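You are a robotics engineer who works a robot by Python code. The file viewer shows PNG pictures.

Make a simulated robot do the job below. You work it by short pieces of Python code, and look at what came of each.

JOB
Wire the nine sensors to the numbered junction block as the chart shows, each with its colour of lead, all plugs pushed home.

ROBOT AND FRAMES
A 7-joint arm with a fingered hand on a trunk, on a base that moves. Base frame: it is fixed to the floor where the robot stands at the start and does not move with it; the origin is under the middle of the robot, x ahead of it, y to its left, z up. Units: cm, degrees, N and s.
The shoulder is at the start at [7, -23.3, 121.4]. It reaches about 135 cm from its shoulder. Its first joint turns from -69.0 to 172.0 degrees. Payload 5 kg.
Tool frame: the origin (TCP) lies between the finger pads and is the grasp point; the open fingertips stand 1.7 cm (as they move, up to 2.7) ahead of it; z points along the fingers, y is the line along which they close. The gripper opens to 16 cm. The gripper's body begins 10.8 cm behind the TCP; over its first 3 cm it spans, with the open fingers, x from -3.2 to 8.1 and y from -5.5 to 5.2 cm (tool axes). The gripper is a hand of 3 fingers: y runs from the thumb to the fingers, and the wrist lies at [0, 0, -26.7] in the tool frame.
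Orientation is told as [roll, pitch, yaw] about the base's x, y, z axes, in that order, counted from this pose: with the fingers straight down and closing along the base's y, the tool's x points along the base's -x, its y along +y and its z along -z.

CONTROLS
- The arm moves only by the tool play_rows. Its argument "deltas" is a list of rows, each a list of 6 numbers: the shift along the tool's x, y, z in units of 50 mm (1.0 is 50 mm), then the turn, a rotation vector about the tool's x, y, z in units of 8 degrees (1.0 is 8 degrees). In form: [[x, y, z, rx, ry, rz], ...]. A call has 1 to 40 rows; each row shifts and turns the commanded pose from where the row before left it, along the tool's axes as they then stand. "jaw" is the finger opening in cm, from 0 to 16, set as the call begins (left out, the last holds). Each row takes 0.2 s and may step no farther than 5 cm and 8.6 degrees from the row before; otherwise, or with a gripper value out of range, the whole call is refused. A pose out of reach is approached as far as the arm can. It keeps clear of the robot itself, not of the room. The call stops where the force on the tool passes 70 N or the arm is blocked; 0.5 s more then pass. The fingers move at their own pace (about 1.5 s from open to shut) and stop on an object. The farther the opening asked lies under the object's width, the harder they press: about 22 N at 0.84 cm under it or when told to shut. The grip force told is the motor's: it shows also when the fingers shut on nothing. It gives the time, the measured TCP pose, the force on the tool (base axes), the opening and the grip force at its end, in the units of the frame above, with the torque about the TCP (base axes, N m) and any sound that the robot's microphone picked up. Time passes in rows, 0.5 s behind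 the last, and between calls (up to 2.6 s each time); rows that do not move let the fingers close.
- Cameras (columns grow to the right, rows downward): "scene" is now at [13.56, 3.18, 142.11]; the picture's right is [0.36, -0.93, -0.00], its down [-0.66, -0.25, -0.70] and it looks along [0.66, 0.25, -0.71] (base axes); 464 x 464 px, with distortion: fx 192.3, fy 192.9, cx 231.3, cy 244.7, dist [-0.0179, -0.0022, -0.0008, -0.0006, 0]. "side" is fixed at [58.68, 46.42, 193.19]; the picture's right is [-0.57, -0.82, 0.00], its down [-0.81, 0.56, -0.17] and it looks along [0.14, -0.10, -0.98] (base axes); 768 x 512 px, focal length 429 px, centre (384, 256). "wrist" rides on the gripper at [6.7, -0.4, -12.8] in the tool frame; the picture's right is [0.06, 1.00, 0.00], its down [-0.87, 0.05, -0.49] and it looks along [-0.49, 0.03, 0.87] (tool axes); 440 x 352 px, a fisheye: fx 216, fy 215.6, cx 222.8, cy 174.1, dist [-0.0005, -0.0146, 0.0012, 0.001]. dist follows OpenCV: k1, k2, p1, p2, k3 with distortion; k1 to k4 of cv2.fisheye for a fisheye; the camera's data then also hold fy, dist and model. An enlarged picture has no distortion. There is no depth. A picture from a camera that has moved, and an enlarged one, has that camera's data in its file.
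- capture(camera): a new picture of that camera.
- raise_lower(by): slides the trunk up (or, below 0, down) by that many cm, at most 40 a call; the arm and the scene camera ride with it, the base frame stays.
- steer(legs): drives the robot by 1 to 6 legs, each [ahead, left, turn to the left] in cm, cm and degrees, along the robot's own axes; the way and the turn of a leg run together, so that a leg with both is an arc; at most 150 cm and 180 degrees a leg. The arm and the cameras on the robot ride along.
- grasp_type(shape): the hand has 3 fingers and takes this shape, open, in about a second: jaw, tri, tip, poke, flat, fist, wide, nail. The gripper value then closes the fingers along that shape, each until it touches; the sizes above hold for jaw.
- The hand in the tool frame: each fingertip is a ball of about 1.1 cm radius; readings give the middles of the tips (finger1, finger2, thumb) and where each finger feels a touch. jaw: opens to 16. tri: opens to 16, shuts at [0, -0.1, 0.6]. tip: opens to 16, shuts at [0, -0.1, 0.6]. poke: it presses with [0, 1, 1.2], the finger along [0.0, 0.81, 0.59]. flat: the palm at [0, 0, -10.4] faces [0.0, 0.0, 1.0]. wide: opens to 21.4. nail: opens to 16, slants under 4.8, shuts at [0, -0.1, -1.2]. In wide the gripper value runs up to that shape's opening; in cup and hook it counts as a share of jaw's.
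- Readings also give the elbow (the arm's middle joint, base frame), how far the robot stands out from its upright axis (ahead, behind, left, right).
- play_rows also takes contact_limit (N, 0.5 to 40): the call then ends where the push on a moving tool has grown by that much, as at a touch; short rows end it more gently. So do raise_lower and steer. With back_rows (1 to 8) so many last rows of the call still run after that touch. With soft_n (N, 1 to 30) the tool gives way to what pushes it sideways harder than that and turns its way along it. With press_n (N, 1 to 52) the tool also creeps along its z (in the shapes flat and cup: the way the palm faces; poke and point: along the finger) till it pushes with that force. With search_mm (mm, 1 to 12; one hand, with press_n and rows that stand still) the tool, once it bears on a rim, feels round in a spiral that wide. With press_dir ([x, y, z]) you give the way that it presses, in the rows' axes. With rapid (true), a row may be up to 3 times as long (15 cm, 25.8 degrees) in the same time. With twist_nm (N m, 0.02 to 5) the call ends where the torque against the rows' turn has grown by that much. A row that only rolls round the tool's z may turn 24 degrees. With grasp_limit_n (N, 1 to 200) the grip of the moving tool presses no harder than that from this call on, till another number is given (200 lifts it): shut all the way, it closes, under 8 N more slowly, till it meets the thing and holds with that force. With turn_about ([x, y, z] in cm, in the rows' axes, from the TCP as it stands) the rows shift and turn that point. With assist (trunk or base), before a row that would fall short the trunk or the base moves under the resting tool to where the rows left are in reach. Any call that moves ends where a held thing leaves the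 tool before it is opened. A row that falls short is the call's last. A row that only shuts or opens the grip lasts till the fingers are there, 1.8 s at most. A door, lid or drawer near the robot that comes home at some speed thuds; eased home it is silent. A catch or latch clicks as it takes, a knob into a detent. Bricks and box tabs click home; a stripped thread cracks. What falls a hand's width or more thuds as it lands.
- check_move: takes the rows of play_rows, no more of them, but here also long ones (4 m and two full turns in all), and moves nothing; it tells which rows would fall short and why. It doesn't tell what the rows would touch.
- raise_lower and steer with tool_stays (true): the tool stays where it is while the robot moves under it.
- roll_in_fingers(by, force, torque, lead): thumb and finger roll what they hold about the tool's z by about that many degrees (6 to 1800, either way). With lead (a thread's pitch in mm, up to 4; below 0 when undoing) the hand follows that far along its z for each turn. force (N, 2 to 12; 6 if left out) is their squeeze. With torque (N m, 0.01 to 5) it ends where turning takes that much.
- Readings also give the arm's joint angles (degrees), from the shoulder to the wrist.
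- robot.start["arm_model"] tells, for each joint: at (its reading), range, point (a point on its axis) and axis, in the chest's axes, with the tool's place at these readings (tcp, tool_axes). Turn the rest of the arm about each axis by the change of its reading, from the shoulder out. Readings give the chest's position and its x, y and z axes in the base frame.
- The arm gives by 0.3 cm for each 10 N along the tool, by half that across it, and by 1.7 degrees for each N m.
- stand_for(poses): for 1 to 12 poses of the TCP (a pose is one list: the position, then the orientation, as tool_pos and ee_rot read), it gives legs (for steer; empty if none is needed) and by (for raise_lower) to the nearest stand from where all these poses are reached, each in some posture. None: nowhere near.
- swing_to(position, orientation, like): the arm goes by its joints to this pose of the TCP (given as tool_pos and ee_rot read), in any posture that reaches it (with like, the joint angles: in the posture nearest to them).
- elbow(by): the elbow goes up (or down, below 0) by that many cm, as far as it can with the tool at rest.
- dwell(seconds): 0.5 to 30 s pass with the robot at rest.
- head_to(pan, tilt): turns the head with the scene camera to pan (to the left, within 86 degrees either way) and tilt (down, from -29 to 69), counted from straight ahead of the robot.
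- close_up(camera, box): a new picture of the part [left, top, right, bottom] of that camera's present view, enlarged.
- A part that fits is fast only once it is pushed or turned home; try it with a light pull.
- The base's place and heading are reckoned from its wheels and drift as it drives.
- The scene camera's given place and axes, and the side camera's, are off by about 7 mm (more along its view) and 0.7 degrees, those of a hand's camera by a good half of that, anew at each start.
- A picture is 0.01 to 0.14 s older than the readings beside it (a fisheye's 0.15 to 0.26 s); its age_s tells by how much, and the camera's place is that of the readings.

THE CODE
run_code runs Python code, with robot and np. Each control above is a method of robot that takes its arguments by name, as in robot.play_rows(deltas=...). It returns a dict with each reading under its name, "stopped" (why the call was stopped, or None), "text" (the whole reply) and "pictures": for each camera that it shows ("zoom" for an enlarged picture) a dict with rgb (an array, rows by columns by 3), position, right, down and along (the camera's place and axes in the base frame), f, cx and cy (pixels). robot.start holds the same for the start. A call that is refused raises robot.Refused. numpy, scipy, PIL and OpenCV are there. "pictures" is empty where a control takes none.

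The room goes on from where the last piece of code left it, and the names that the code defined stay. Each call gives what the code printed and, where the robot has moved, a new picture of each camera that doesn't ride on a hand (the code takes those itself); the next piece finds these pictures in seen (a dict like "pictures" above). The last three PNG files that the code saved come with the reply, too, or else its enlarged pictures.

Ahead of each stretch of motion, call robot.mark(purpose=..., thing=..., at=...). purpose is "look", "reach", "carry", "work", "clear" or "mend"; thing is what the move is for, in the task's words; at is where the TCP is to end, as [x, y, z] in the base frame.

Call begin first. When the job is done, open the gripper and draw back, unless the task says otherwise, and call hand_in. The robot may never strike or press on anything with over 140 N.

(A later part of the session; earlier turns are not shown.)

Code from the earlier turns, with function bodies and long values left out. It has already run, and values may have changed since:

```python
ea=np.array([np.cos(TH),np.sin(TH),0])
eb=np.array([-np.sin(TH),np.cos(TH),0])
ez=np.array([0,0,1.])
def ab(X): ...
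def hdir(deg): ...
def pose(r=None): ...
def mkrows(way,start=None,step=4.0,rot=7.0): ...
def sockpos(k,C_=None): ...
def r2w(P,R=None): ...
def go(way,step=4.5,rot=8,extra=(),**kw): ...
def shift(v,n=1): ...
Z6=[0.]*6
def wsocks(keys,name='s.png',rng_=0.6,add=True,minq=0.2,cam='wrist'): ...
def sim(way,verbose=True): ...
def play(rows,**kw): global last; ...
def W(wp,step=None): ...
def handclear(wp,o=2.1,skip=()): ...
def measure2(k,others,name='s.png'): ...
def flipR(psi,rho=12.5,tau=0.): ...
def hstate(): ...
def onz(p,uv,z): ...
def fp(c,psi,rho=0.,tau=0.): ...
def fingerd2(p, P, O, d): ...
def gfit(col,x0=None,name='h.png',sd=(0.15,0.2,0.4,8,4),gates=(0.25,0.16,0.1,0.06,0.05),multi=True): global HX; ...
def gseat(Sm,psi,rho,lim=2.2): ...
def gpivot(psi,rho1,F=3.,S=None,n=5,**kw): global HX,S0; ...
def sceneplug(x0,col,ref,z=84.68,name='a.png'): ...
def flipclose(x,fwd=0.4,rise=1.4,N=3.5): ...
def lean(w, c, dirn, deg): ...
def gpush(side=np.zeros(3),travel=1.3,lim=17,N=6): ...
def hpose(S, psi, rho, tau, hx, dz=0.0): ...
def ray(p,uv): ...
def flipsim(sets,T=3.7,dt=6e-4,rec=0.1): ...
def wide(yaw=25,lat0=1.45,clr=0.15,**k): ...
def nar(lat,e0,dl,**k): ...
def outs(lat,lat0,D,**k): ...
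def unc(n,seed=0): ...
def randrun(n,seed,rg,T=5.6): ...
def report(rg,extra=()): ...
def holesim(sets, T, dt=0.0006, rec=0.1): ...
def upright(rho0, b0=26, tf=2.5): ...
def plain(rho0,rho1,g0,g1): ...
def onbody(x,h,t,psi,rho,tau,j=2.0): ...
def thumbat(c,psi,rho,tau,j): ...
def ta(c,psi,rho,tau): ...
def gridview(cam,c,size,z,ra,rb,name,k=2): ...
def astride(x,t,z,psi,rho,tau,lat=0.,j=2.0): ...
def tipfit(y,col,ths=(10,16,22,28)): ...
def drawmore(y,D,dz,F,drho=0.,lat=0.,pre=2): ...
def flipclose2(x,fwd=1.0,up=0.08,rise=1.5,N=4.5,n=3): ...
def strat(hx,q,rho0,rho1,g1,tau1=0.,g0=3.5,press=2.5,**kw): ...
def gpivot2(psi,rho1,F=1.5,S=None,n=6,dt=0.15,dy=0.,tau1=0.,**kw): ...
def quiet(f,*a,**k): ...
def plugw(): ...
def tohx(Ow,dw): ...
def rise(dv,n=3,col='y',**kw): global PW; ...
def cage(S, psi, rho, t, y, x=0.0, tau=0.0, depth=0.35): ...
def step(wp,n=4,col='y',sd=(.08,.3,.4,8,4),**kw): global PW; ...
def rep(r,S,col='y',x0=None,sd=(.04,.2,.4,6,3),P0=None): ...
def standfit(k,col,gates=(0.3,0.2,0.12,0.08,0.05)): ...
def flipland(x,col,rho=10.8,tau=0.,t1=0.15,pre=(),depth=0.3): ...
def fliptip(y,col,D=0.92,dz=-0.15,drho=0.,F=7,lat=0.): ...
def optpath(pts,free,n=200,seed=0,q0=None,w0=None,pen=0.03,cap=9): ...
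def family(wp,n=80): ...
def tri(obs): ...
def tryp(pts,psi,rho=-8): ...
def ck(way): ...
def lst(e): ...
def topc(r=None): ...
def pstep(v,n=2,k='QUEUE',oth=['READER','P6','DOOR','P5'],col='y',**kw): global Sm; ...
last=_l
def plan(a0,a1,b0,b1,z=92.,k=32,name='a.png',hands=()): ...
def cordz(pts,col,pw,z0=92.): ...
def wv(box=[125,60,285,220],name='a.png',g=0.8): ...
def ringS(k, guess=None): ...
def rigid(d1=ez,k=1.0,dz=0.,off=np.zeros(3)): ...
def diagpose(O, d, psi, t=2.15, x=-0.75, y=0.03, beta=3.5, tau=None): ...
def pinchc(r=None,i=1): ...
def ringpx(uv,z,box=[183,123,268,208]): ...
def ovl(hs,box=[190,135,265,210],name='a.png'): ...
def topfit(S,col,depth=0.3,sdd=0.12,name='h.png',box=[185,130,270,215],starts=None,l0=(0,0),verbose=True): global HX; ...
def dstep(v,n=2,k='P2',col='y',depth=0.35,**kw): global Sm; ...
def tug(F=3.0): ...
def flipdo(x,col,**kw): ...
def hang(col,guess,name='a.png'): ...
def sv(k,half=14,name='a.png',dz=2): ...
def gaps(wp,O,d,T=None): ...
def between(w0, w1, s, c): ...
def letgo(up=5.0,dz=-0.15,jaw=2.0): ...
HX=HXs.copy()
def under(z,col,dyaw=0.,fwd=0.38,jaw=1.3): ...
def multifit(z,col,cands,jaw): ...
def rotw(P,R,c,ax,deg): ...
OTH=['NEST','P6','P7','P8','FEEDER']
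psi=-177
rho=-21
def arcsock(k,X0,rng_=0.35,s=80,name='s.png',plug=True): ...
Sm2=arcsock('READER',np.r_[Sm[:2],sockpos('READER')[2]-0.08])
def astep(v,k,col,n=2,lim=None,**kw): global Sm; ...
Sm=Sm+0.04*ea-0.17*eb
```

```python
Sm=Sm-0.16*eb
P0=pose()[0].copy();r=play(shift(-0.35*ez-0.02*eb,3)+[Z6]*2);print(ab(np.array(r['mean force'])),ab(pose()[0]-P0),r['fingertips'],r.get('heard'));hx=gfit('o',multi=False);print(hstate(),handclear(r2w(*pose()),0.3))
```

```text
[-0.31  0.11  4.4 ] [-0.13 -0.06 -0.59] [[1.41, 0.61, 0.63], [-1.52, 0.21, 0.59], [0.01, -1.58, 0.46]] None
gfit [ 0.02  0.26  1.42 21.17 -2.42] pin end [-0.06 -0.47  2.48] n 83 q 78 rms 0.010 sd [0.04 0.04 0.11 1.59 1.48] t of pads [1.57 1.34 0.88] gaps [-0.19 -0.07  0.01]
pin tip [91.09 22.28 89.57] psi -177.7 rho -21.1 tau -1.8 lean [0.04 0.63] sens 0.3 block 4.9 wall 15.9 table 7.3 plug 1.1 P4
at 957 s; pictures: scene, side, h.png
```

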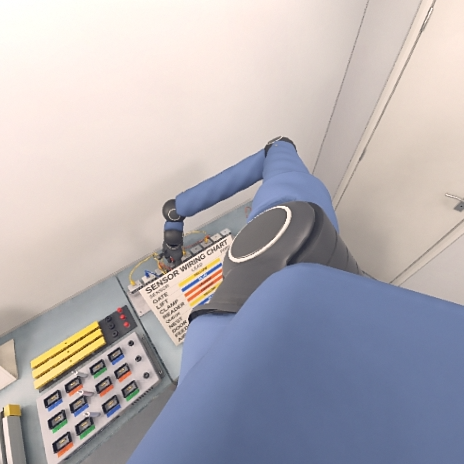

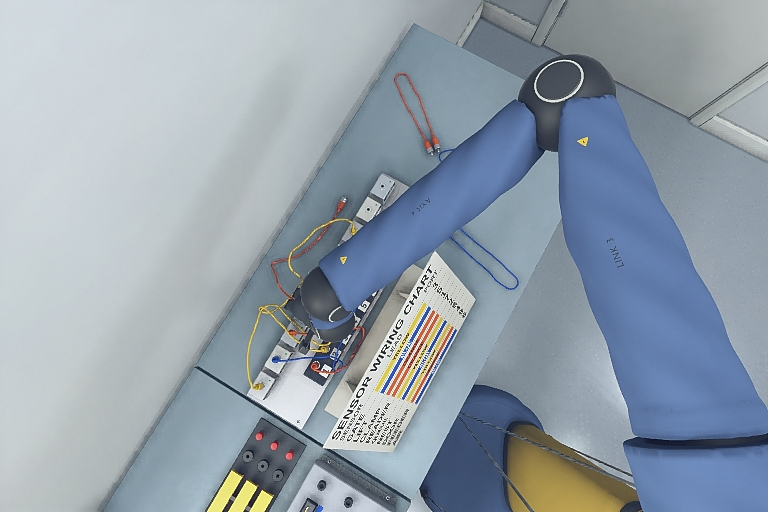

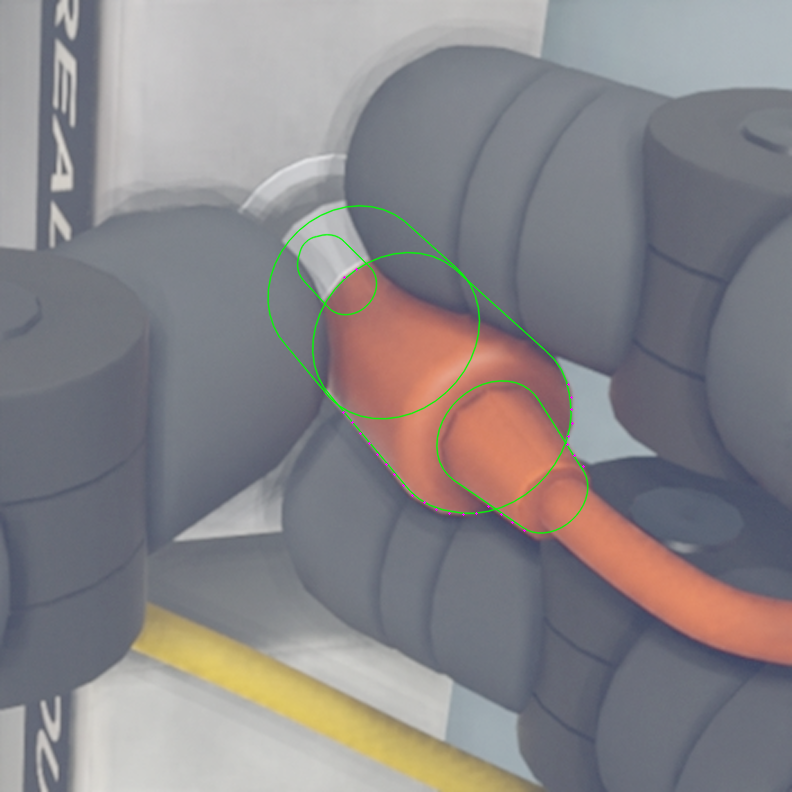

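```python
r=play([Z6]*2+shift(0.2*ez,1),jaw=1.45,grasp_limit_n=6);print(r.get('touch'),r['fingertips'],r['ft_force'],r.get('heard'))
HX=tohx(Sm+0.65*ez,(ez+0.15*ea)/np.linalg.norm(ez+0.15*ea));Sm=arcsock('READER',Sm,rng_=0.3)
x=topfit(Sm,'o',depth=0.22,sdd=0.2,l0=(8,0));O,d=plugw();wv([110,50,300,240]);print(gaps(r2w(*pose()),O,d))
```

```text
[None, None, [-0.72, -2.25, 1.84]] [[1.54, 1.78, 0.61], [-1.44, 1.74, 0.65], [-0.01, -2.03, 0.54]] [0.8, 0.3, 2.2] None
arc READER off [ 0.11 -0.04] from nominal [-0.02 -0.06 -0.08] q 0.14 pin end - socket [-0.2   0.04 -0.24]
topfit lean [4.9 0.1] depth 0.37 pin off [-0.04 -0.01] q 168 hx [-0.02  0.54  1.7  25.86 -1.62]
(array([0.27, 0.18, 0.56]), array([2.28, 2.14, 0.63]))
at 959 s; pictures: scene, side, s.png, h.png, a.png
```

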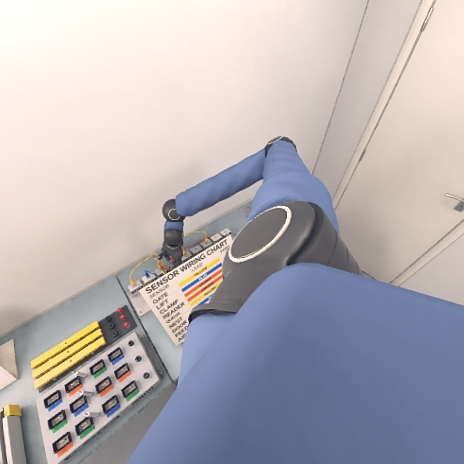

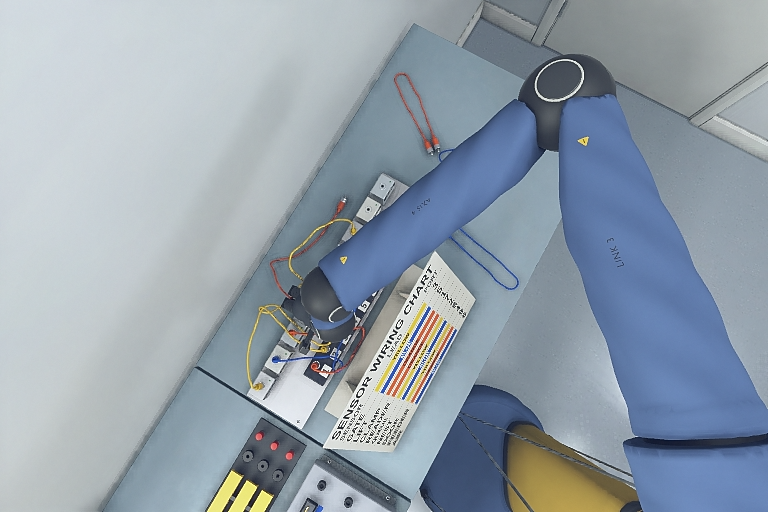

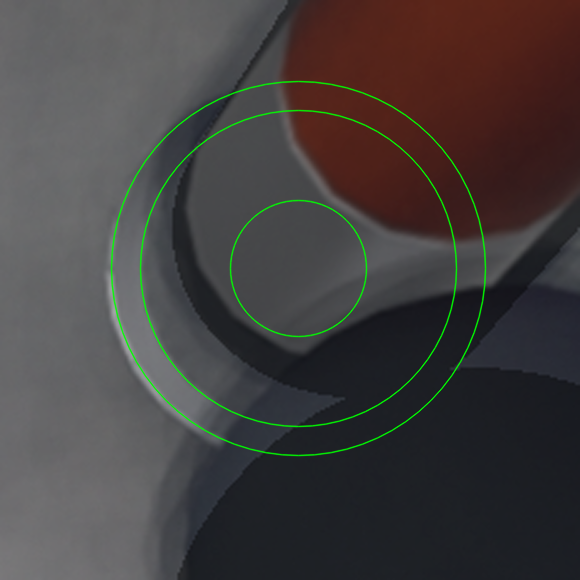

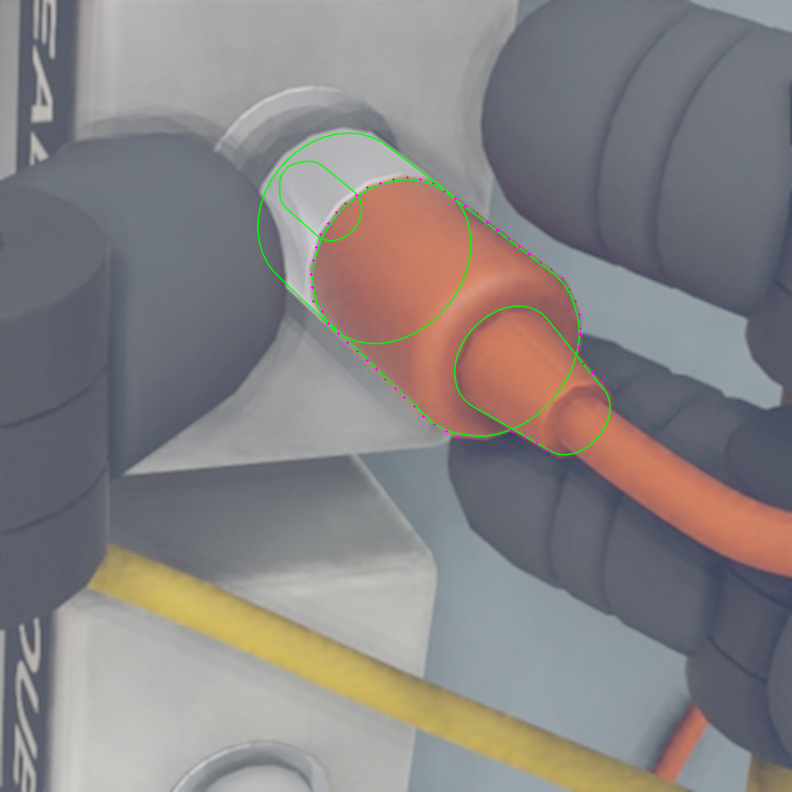

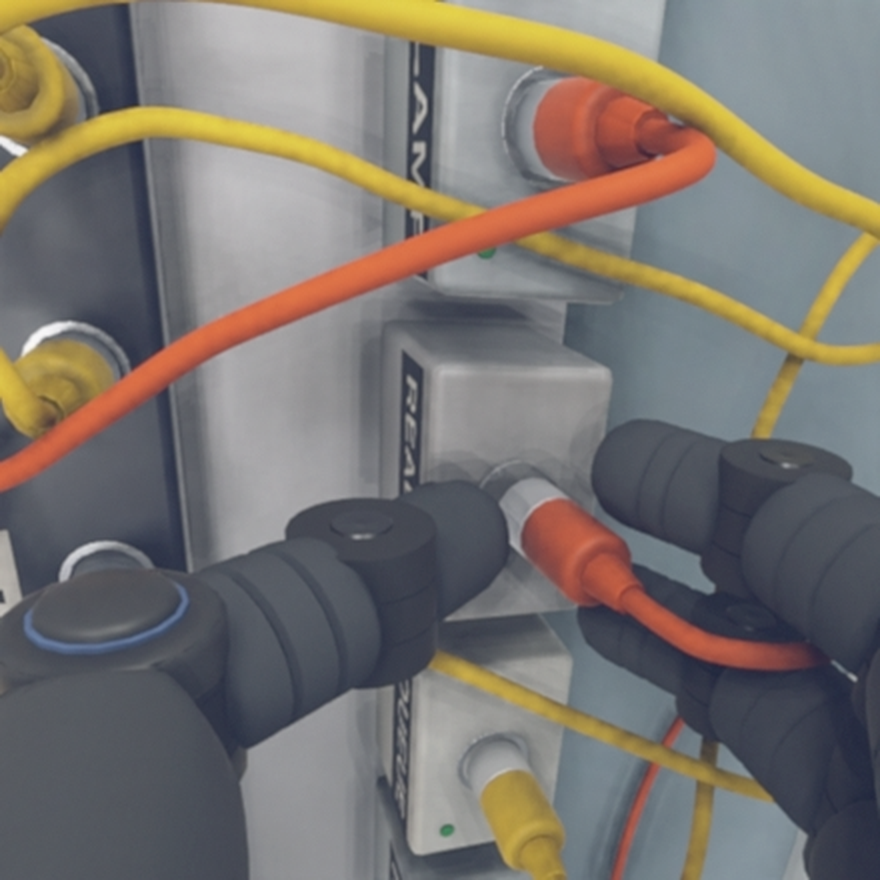

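```python
def todiag(k,col,psi,rho1=0.,x=-0.8,y=0.12,t=2.25,l0=(0,0),arc=True,pre=0.25):
    global Sm
    O,d=plugw();w0=r2w(*pose());c=O+t*d;R1=flipR(psi,rho1,0);w1=(c-R1@np.array([x,y,0.55]),R1);w0=(w0[0]+pre*ez,w0[1])
    g=[gaps(between(w0,w1,s,c),O,d)[0].min() for s in np.linspace(0,1,6)];print('gaps',g,handclear(w1,1.45));m=sim([w1]);assert m[0]>3 and m[1]>1.5 and min(g)>0.0
    r=go([W(between(w0,w1,s,c)) for s in (0.25,0.5,0.75,1)],rot=6,extra=[Z6]);HX[:]=tohx(O,d)
    Sm=arcsock(k,Sm,rng_=0.35) if arc else quiet(measure2,k,OTH)
    x_=topfit(Sm,col,depth=0.3,sdd=0.15,l0=l0);O,d=plugw();print(gaps(r2w(*pose()),O,d),r.get('touch'));return x_
psi=-184;x=todiag('READER','o',psi,l0=(5,0))
```

```text
gaps [0.16, 0.11, 0.07, 0.06, 0.08, 0.11] sens 1.6 block 6.2 wall 12.9 table 7.7 plug 3.6 CLAMP
    [91. 23. 93.] [ 53.  71. -71. 106. -77. -16. 153.] m 7 chart 8.8 wall 11.7
t 960.1 stopped: None
  tool_pos [73.44, 58.48, 93.35] | ee_rot [0.2, 0.2, -69.4] | ft_force [0.3, -0.4, -0.8] | torque [-0.01, -0.04, 0.02] | opening 1.54 | grip_force 0.1 | fingertips [[1.54, 1.78, 0.61], [-1.44, 1.74, 0.65], [-0.01, -2.03, 0.54]] | joint angles [52.4, 70.9, -70.5, 106.9, -77.3, -16.3, 154.0] | elbow [69.91, 17.01, 139.66]
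  * joints allow a turn about the tool's z of [20.0, -320.0]
   pinch ab [91.25 22.43 92.82] psi 61.3 tilt 0.3 roll -2.6 elbow ab [ 71. -13. 140.] chart 13.9 wall 12.0
arc READER off [0.11 0.01] from nominal [ 0.09 -0.06 -0.08] q 0.22 pin end - socket [-0.15 -0.02 -0.37]
topfit lean [5.4 0.5] depth 0.51 pin off [-0.07  0.04] q 136 hx [-0.84  0.15  2.43  5.56 -1.05]
(array([1.25, 0.06, 0.55]), array([2.62, 2.52, 2.29])) None
at 960 s; pictures: scene, side, s.png, h.png
```

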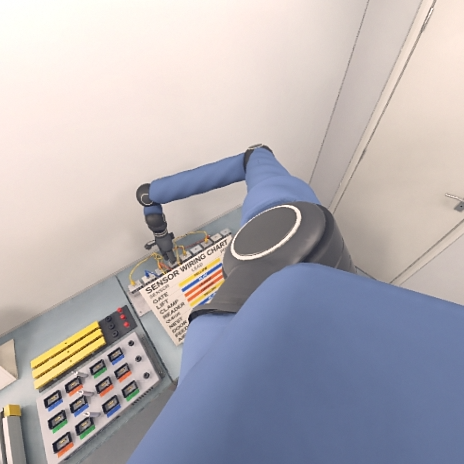

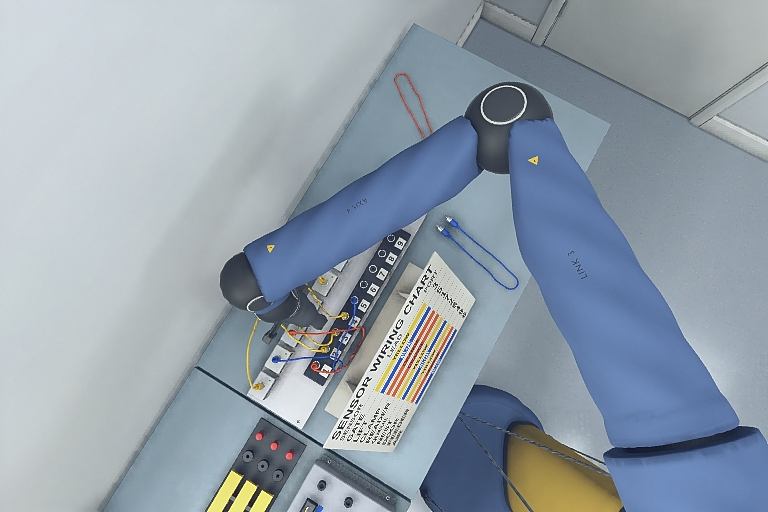

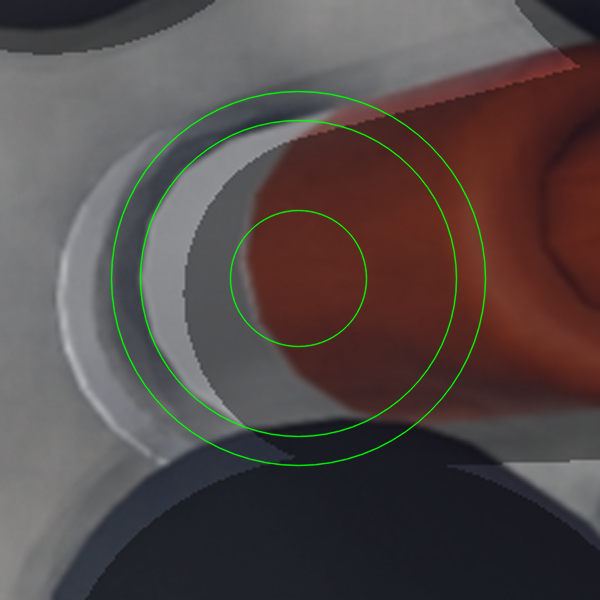

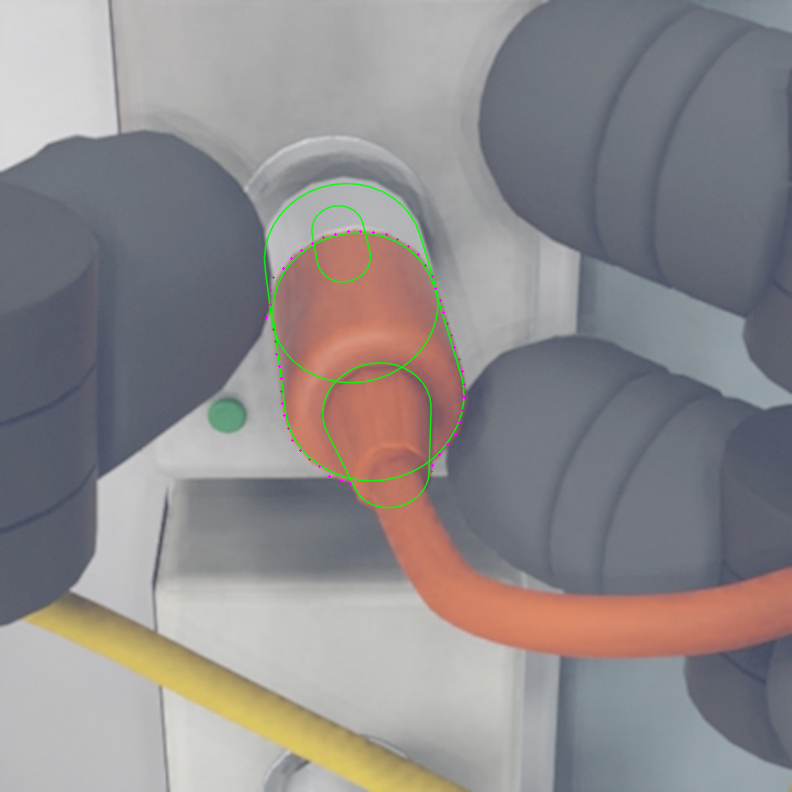

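```python
Sm=arcsock('READER',Sm+0.27*eb-0.1*ea,rng_=0.12);x=topfit(Sm,'o',depth=0.3,sdd=0.2,l0=(5,0));O,d=plugw();print(gaps(r2w(*pose()),O,d))
```

```text
arc READER off [ 0.04 -0.02] from nominal [ 0.03  0.19 -0.08] q 0.20 pin end - socket [-0.01 -0.21 -0.51]
topfit lean [5.5 0. ] depth 0.21 pin off [-0.01 -0.04] q 140 hx [-0.7   0.11  2.14  5.71 -0.65]
(array([1.16, 0.16, 0.47]), array([2.32, 2.24, 1.99]))
at 960 s; pictures: s.png, h.png
```

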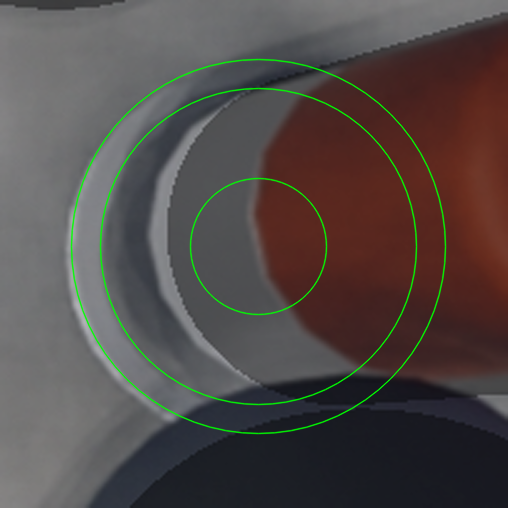

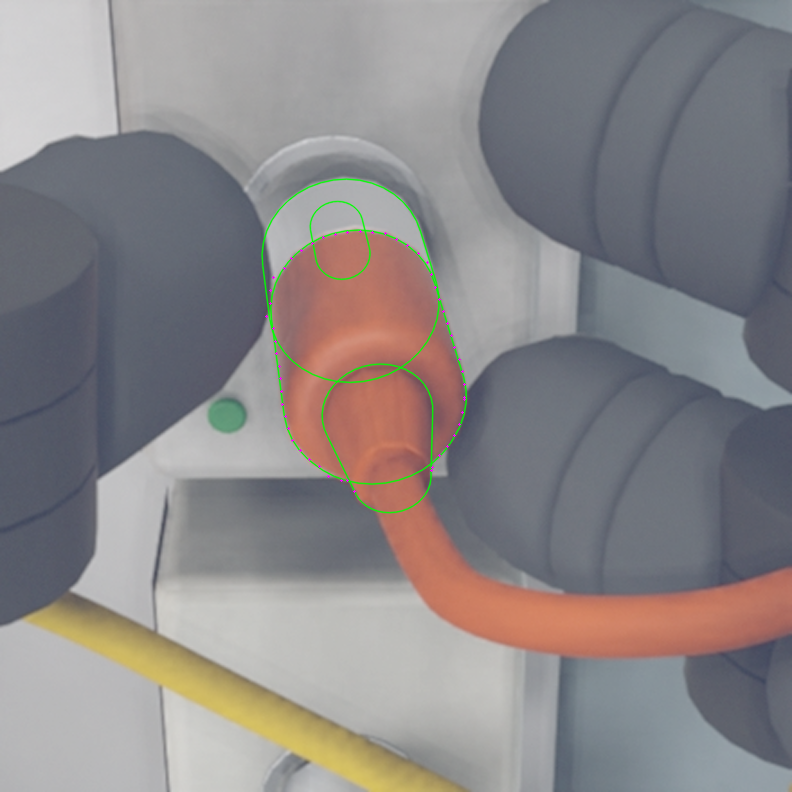

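```python
def viaring(k,ks):
    obs=quiet(wsocks,ks,name='s.png',rng_=0.6,add=False);assert obs
    return np.mean([onz(p,np.array(uv),sockpos(kk)[2]-0.08)-sockpos(kk) for kk,p,uv in obs],0)*[1,1,0]+sockpos(k)-0.08*ez
try:
    dN=Sm-viaring('READER',['NEST']);print('dN',ab(dN))
except Exception as e_: print('no ring',repr(e_));dN=None
def estep(v,k,col,n=2,depth=0.3,pre=0,**kw):
    global Sm
    P0=pose()[0].copy();rows=shift(v,n) if not isinstance(v,list) else v;r=play([Z6]*pre+rows+[Z6]*2,**kw);F=ab(np.array(r.get('mean force',r['ft_force'])))
    print('heard',r.get('heard'),r['stopped'] and r['stopped'][:50],'F',F,'moved',ab(pose()[0]-P0),r.get('touch'),[t[1] for t in r['fingertips']],r['grip_force'])
    try: Sm=viaring(k,RK)+dN
    except Exception as e_: print('no ring')
    return topfit(Sm,col,depth=depth,sdd=0.2)
RK=['NEST']
P,R=pose();v=R@np.array([0.0,-0.25,0]);v[2]=0
x=estep(v,'READER','o',n=1,jaw=0,grasp_limit_n=6)
```

```text
dN [0.13 0.21 0.  ]
heard None None F [ 0.03 -0.27  0.44] moved [-0.28  0.02  0.  ] [None, [-1.09, 0.83, 0.63], [-0.45, -0.53, 0.48]] [0.75, 1.59, -1.34] 5.9
topfit lean [ 2.2 -0.7] depth 0.67 pin off [-0.01  0.05] q 102 hx [-0.95  0.22  2.58  2.4   0.35]
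at 961 s; pictures: scene, side, s.png, h.png
```

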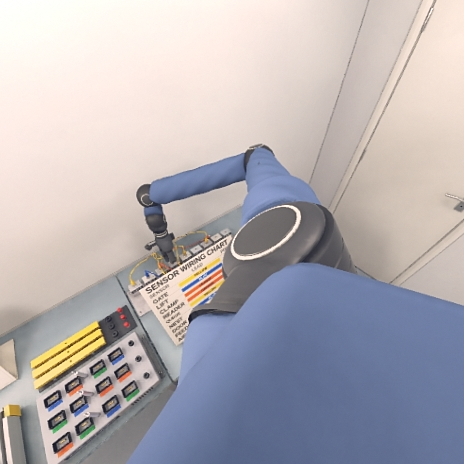

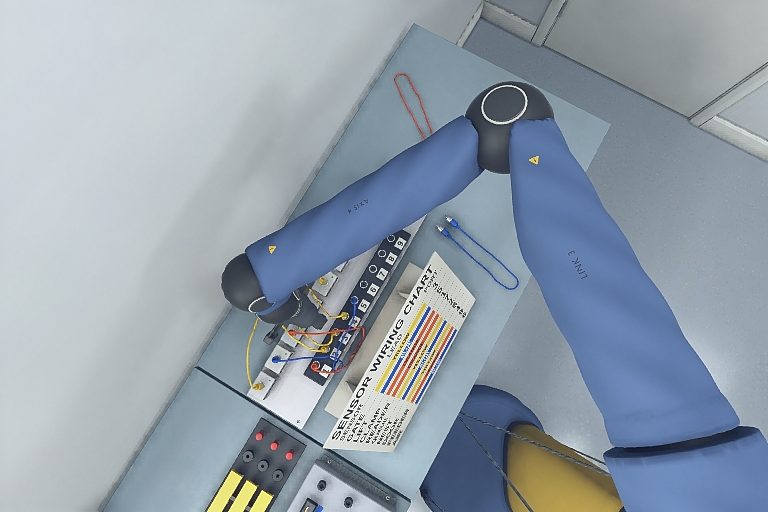

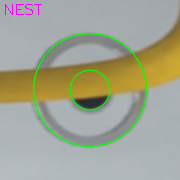

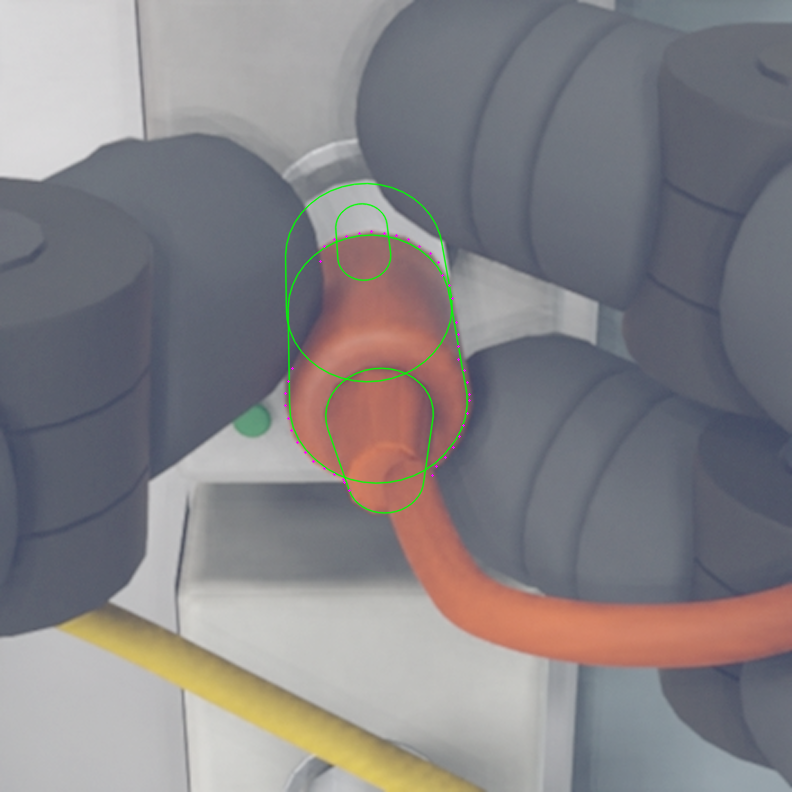

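```python
P,R=pose();v=R@np.array([0.03,-0.22,0]);v[2]=-0.1
x=estep(shift(v,2)+[Z6]+shift(-0.75*ez,4),'READER','o',depth=0.45,jaw=0,grasp_limit_n=16,contact_limit=12)
```

```text
heard None stopped in row 8: the force on the tool changed by F [ 0.56 -0.92  2.2 ] moved [-0.12  0.05 -0.18] [None, [-1.15, 1.01, 0.55], [-0.29, -0.26, 0.44]] [0.15, 1.7, -1.12] 15.5
topfit lean [6.5 2.1] depth 0.49 pin off [0.02 0.01] q 73 hx [-0.85  0.5   2.24  6.75 -2.42]
at 963 s; pictures: scene, side, s.png, h.png
```

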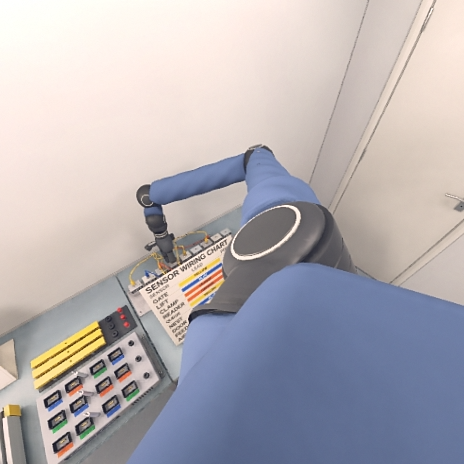

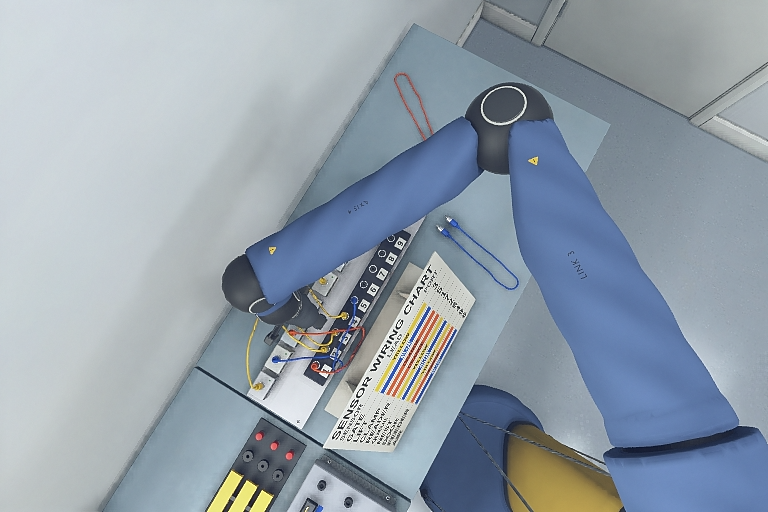

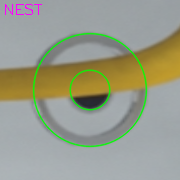

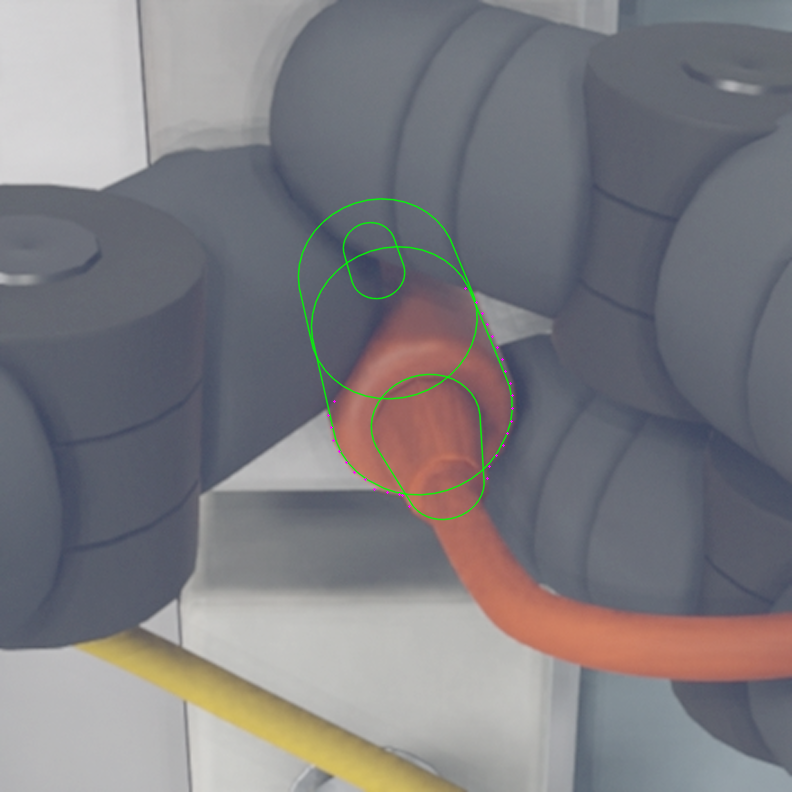

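```python
x=estep(-0.3*ea-0.08*eb-0.1*ez,'READER','o',depth=0.45)
```

```text
heard None None F [ 2.6  -1.15  5.43] moved [-0.11 -0.17 -0.03] [None, [-1.09, 1.13, 0.6], [-0.28, -0.2, 0.32]] [0.15, 1.7, -1.02] 16.4
topfit lean [ 5.7 -3.2] depth 0.32 pin off [ 0.04 -0.01] q 71 hx [-0.7   0.49  2.04  6.41  2.87]
at 964 s; pictures: scene, side, s.png, h.png
```

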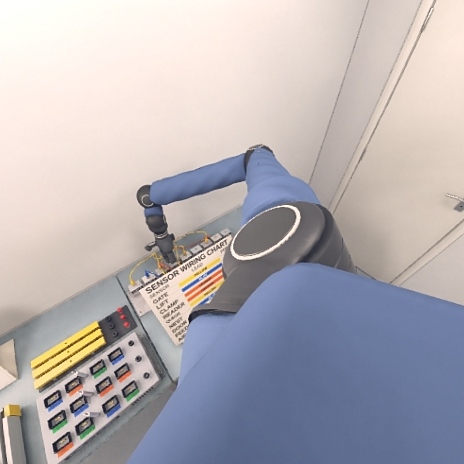

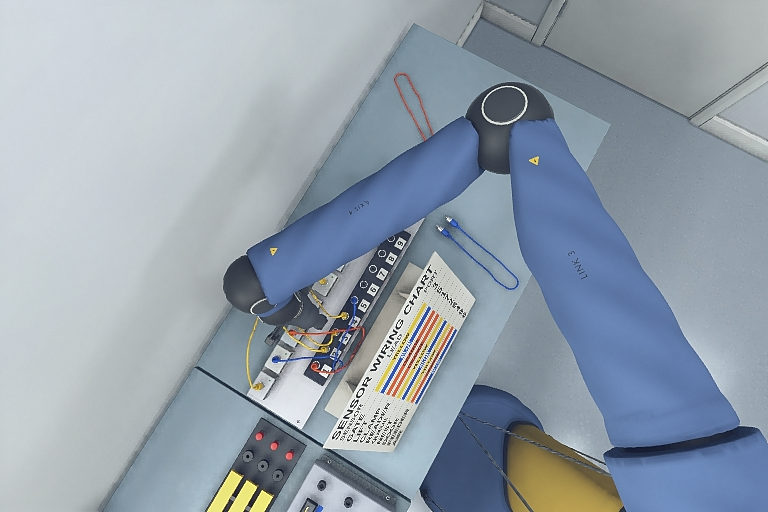

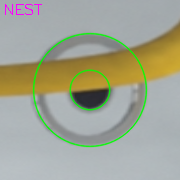

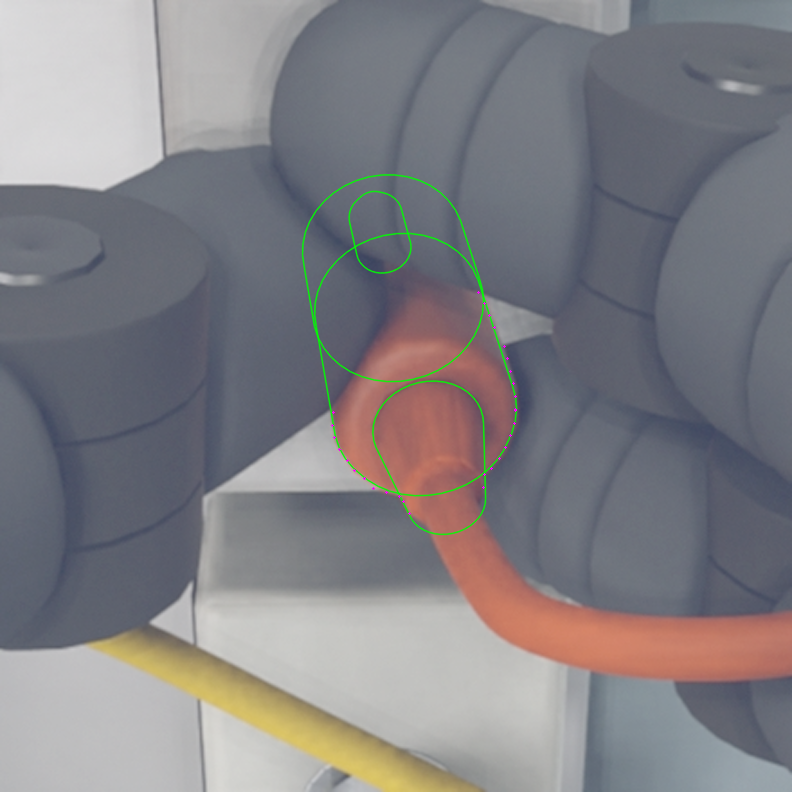

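```python
print(last['text'][:900]); print('HX',HX,'Sm',ab(Sm-sockpos('READER')))
x=topfit(Sm,'o',depth=0.35,sdd=0.15,l0=(5,0));wv([140,80,280,220]);print(hstate())
```

```text
time: 964.3
tool_pos: [73.02, 58.18, 93.14]
ee_rot: [0.5, -0.1, -69.5]
ft_force: [2.8, -0.2, 5.5]
mean force: [2.84, 0.05, 5.43]
torque: [-0.05, -0.14, 0.02]
opening: 0.31
grip_force: 16.4
shape: tip
fingertips: [[1.55, 0.15, 0.31], [-1.54, 1.7, 0.74], [0.04, -1.02, 0.24]]
touch: [-, [-1.09, 1.13, 0.6], [-0.28, -0.2, 0.32]]
joint angles: [51.9, 71.0, -70.4, 107.6, -77.2, -17.0, 154.5]
elbow: [70.15, 16.64, 139.49]
joints allow a turn about the tool's z of: [20.0, -320.0]
trunk travel left (down, up): [-90.8, 3.2]
robot x, y, heading: [-4.74, 42.78, 52.3]
stands out: [67.7, 28.0, 28.0, 85.1]
chest position: [-3.77, 42.95, 151.64]
chest axes: [[0.6097, 0.7927, -0.003], [-0.7926, 0.6097, 0.0058], [0.0064, -0.0012, 1.0]]
head pan, tilt: [-67.9, 47.9]
HX [-0.7   0.49  2.04  6.41  2.87] Sm [-0.15  0.19 -0.08]
topfit lean [ 5.6 -2.8] depth 0.28 pin off [ 0.04 -0.01] q 72 hx [-0.68  0.49  2.    6.28  2.45]
pin tip [91.08 22.47 89.66] psi 175.6 rho -0.5 tau 0.1 lean [ 5.57 -2.78]
at 964 s; pictures: h.png, a.png
```

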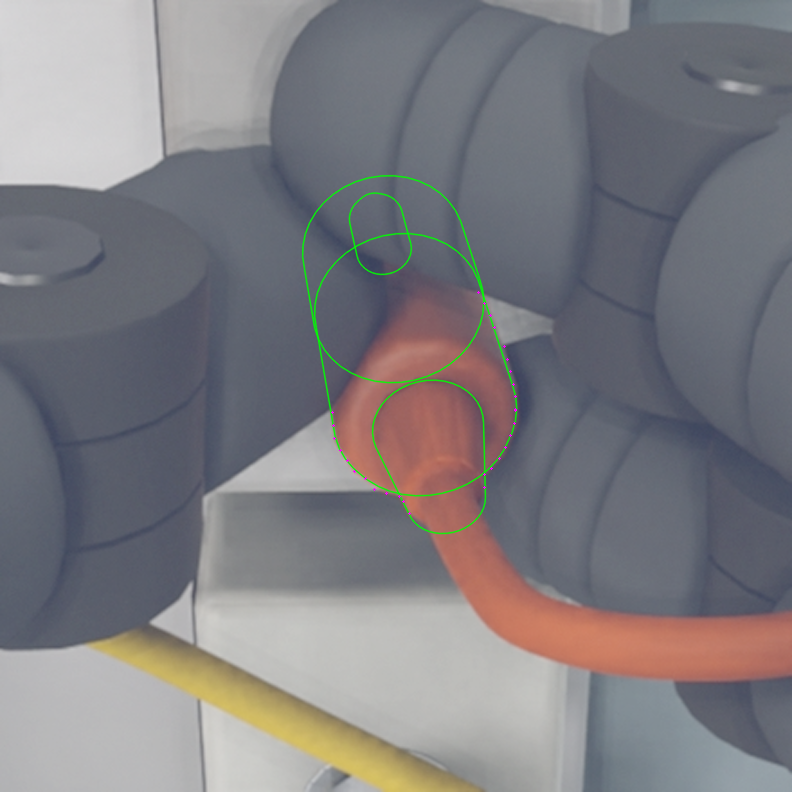

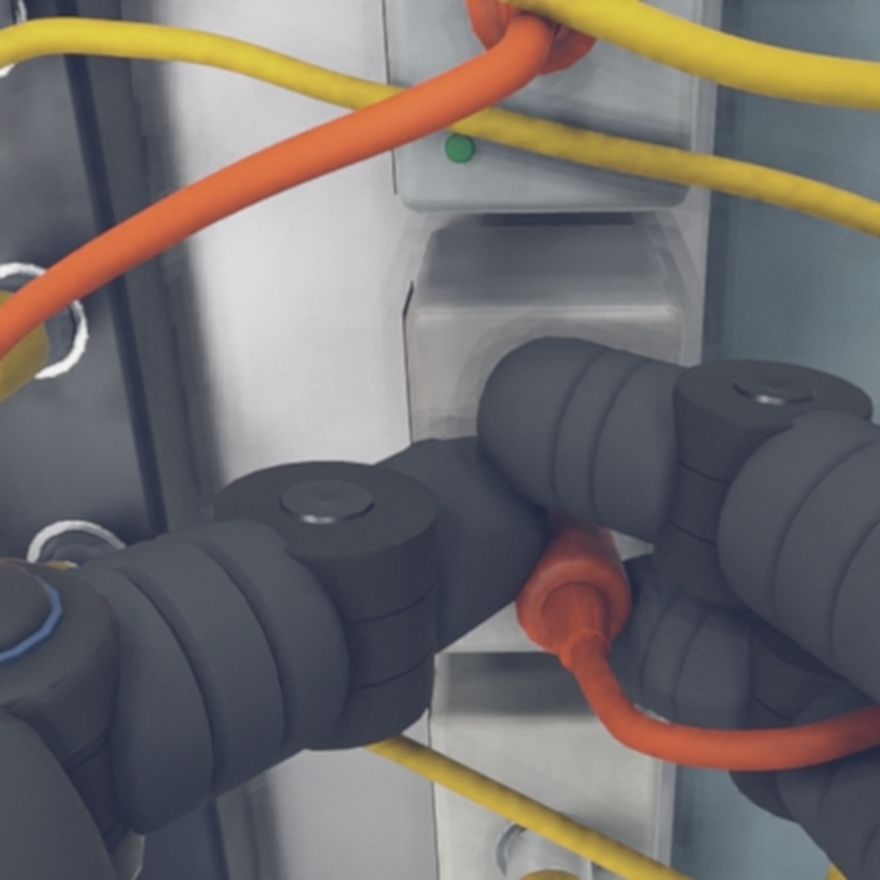

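```python
P,R=r2w(*pose());O,d=plugw();c=O+2.0*d;ax=hdir(psi-90)
ws=[]
for s in (0.5,1):
    w=rotw(P,R,c,ax,-7.0*s);ws.append((w[0]-0.2*s*ea,w[1]))
print(np.degrees(np.arcsin(-ws[-1][1][2,1])),ab(ws[-1][1]@R.T@d),handclear(ws[-1],0.5));m=sim(ws[-1:])
assert abs(ab(ws[-1][1]@R.T@d)[0])<0.05 and m[1]>2
x=estep(mkrows([W(w) for w in ws],rot=4),'READER','o',depth=0.35)
```

```text
-7.499848480202728 [-0.02 -0.04  1.  ] sens 1.3 block 5.8 wall 14.5 table 7.7 plug 2.6 P3
    [91. 23. 93.] [ 50.  72. -71. 112. -73. -25. 156.] m 11 chart 11.0 wall 15.8
heard None None F [ 0.53 -0.19  3.86] moved [-0.33  0.09 -0.07] [None, [-1.1, 0.97, 0.63], [-0.3, -0.23, 0.44]] [0.15, 1.7, -1.02] 16.1
topfit lean [-2.2  5.5] depth 0.18 pin off [ 0.01 -0.04] q 66 hx [-0.72  0.49  1.89  4.91 -5.34]
at 965 s; pictures: scene, side, s.png, h.png
```

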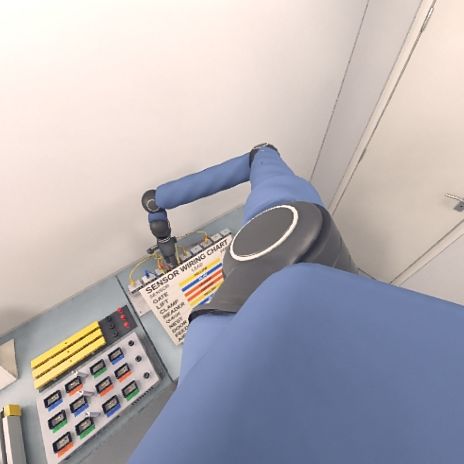

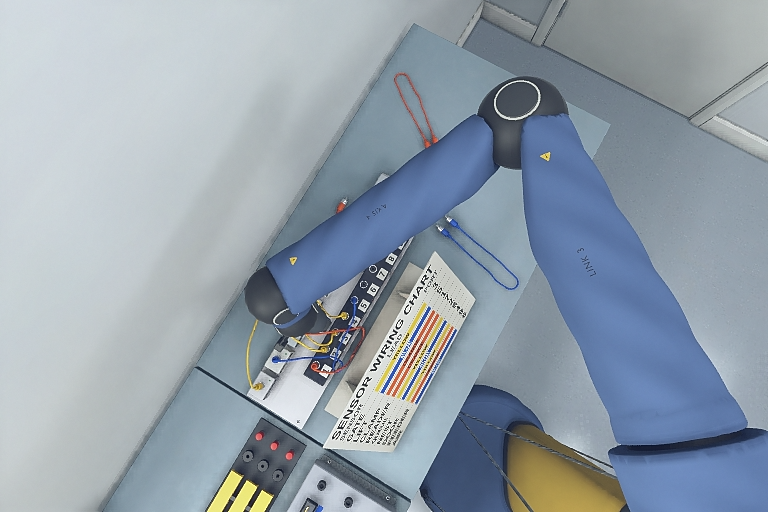

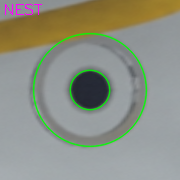

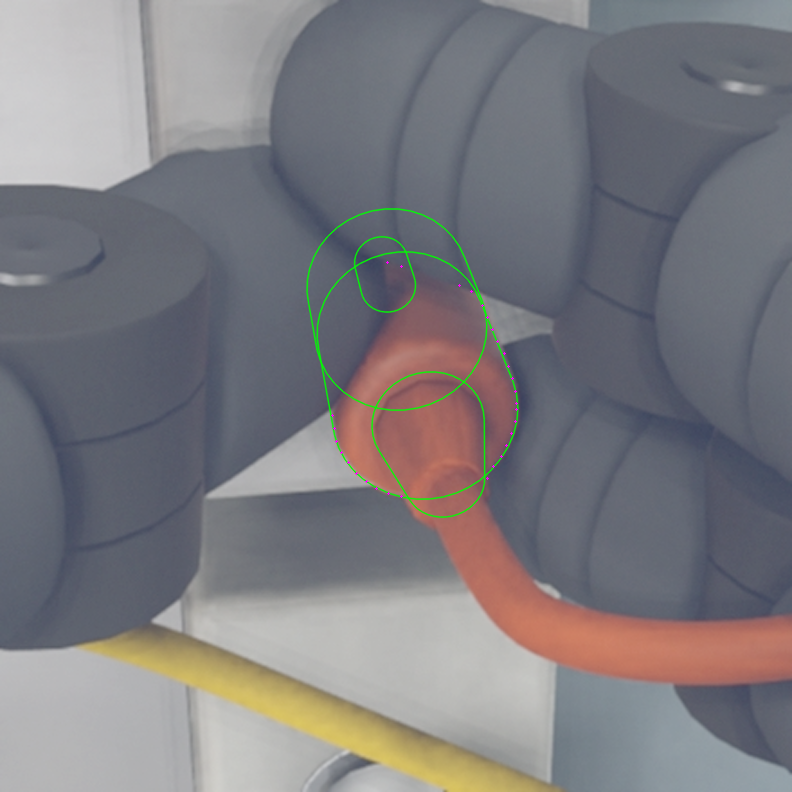

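```python
x=estep(-0.85*ez+0.04*ea,'READER','o',n=5,depth=0.6,contact_limit=14);print(handclear(r2w(*pose()),0.5))
```

```text
heard snap None F [-0.81  0.07  9.53] moved [ 0.08 -0.   -0.5 ] [None, [-1.11, 1.1, 0.61], [-0.33, -0.23, 0.42]] [0.15, 1.7, -1.02] 15.8
topfit lean [-0.4  1.1] depth 0.66 pin off [ 0.01 -0.01] q 70 hx [-0.68  0.52  1.87  7.04 -0.99]
sens 0.8 block 5.5 wall 14.4 table 7.2 plug 2.2 P3
at 968 s; pictures: scene, side, s.png, h.png
```

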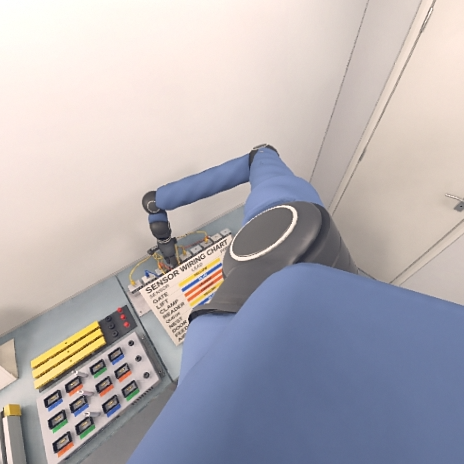

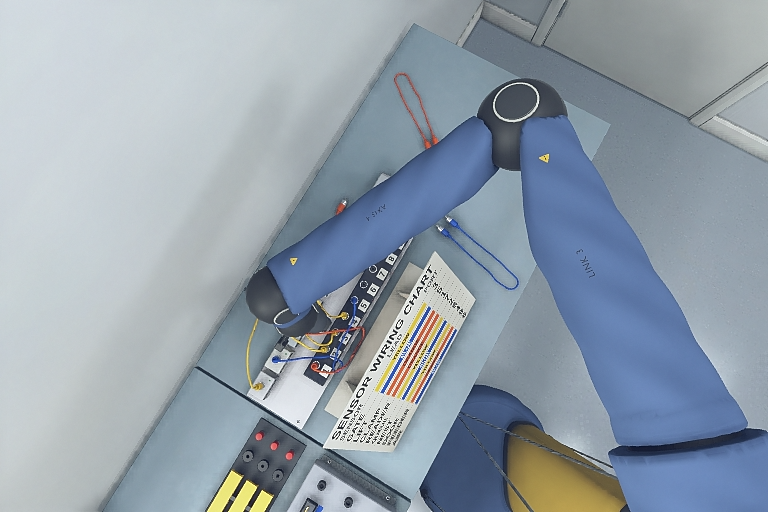

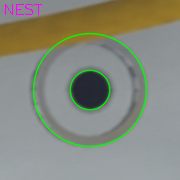

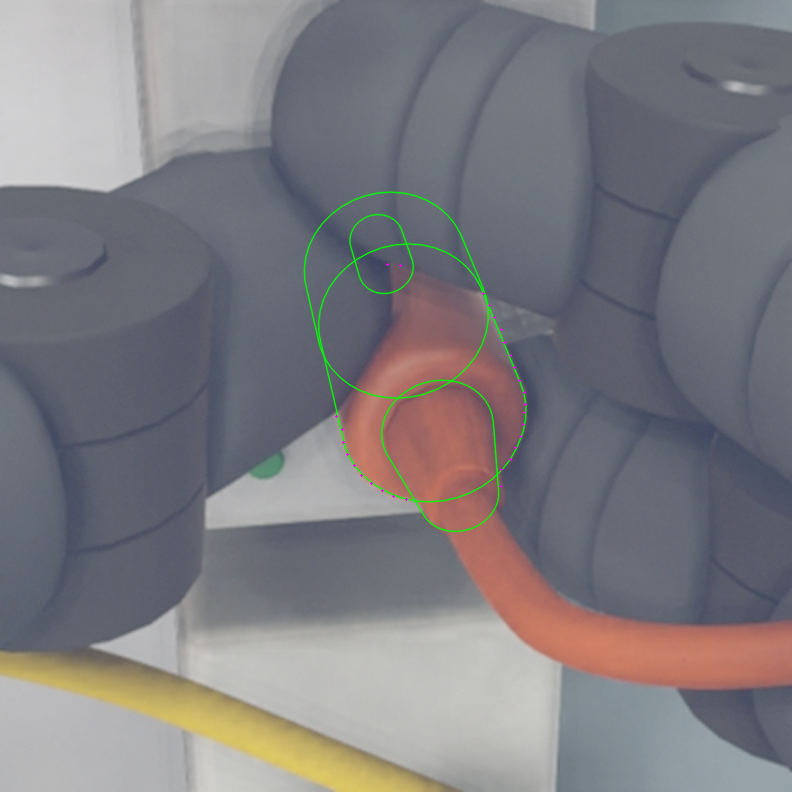

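```python
robot.mark(purpose='work',thing='light pull on the orange plug in READER',at=[float(v) for v in pose()[0]+0.2*ez])
x=estep(0.7*ez,'READER','o',n=3,depth=0.75)
pc=sv('FEEDER',half=42,name='b.png',dz=4)
```

```text
heard None None F [-0.96  0.58 -0.16] moved [-0.06 -0.02  0.2 ] [None, [-1.16, 1.01, 0.59], [-0.32, -0.17, 0.56]] [0.15, 1.7, -1.15] 16.1
topfit lean [-0.4  4.1] depth 0.65 pin off [-0.03 -0.04] q 65 hx [-0.73  0.49  2.06  6.55 -4.14]
at 970 s; pictures: scene, side, s.png, h.png, b.png
```

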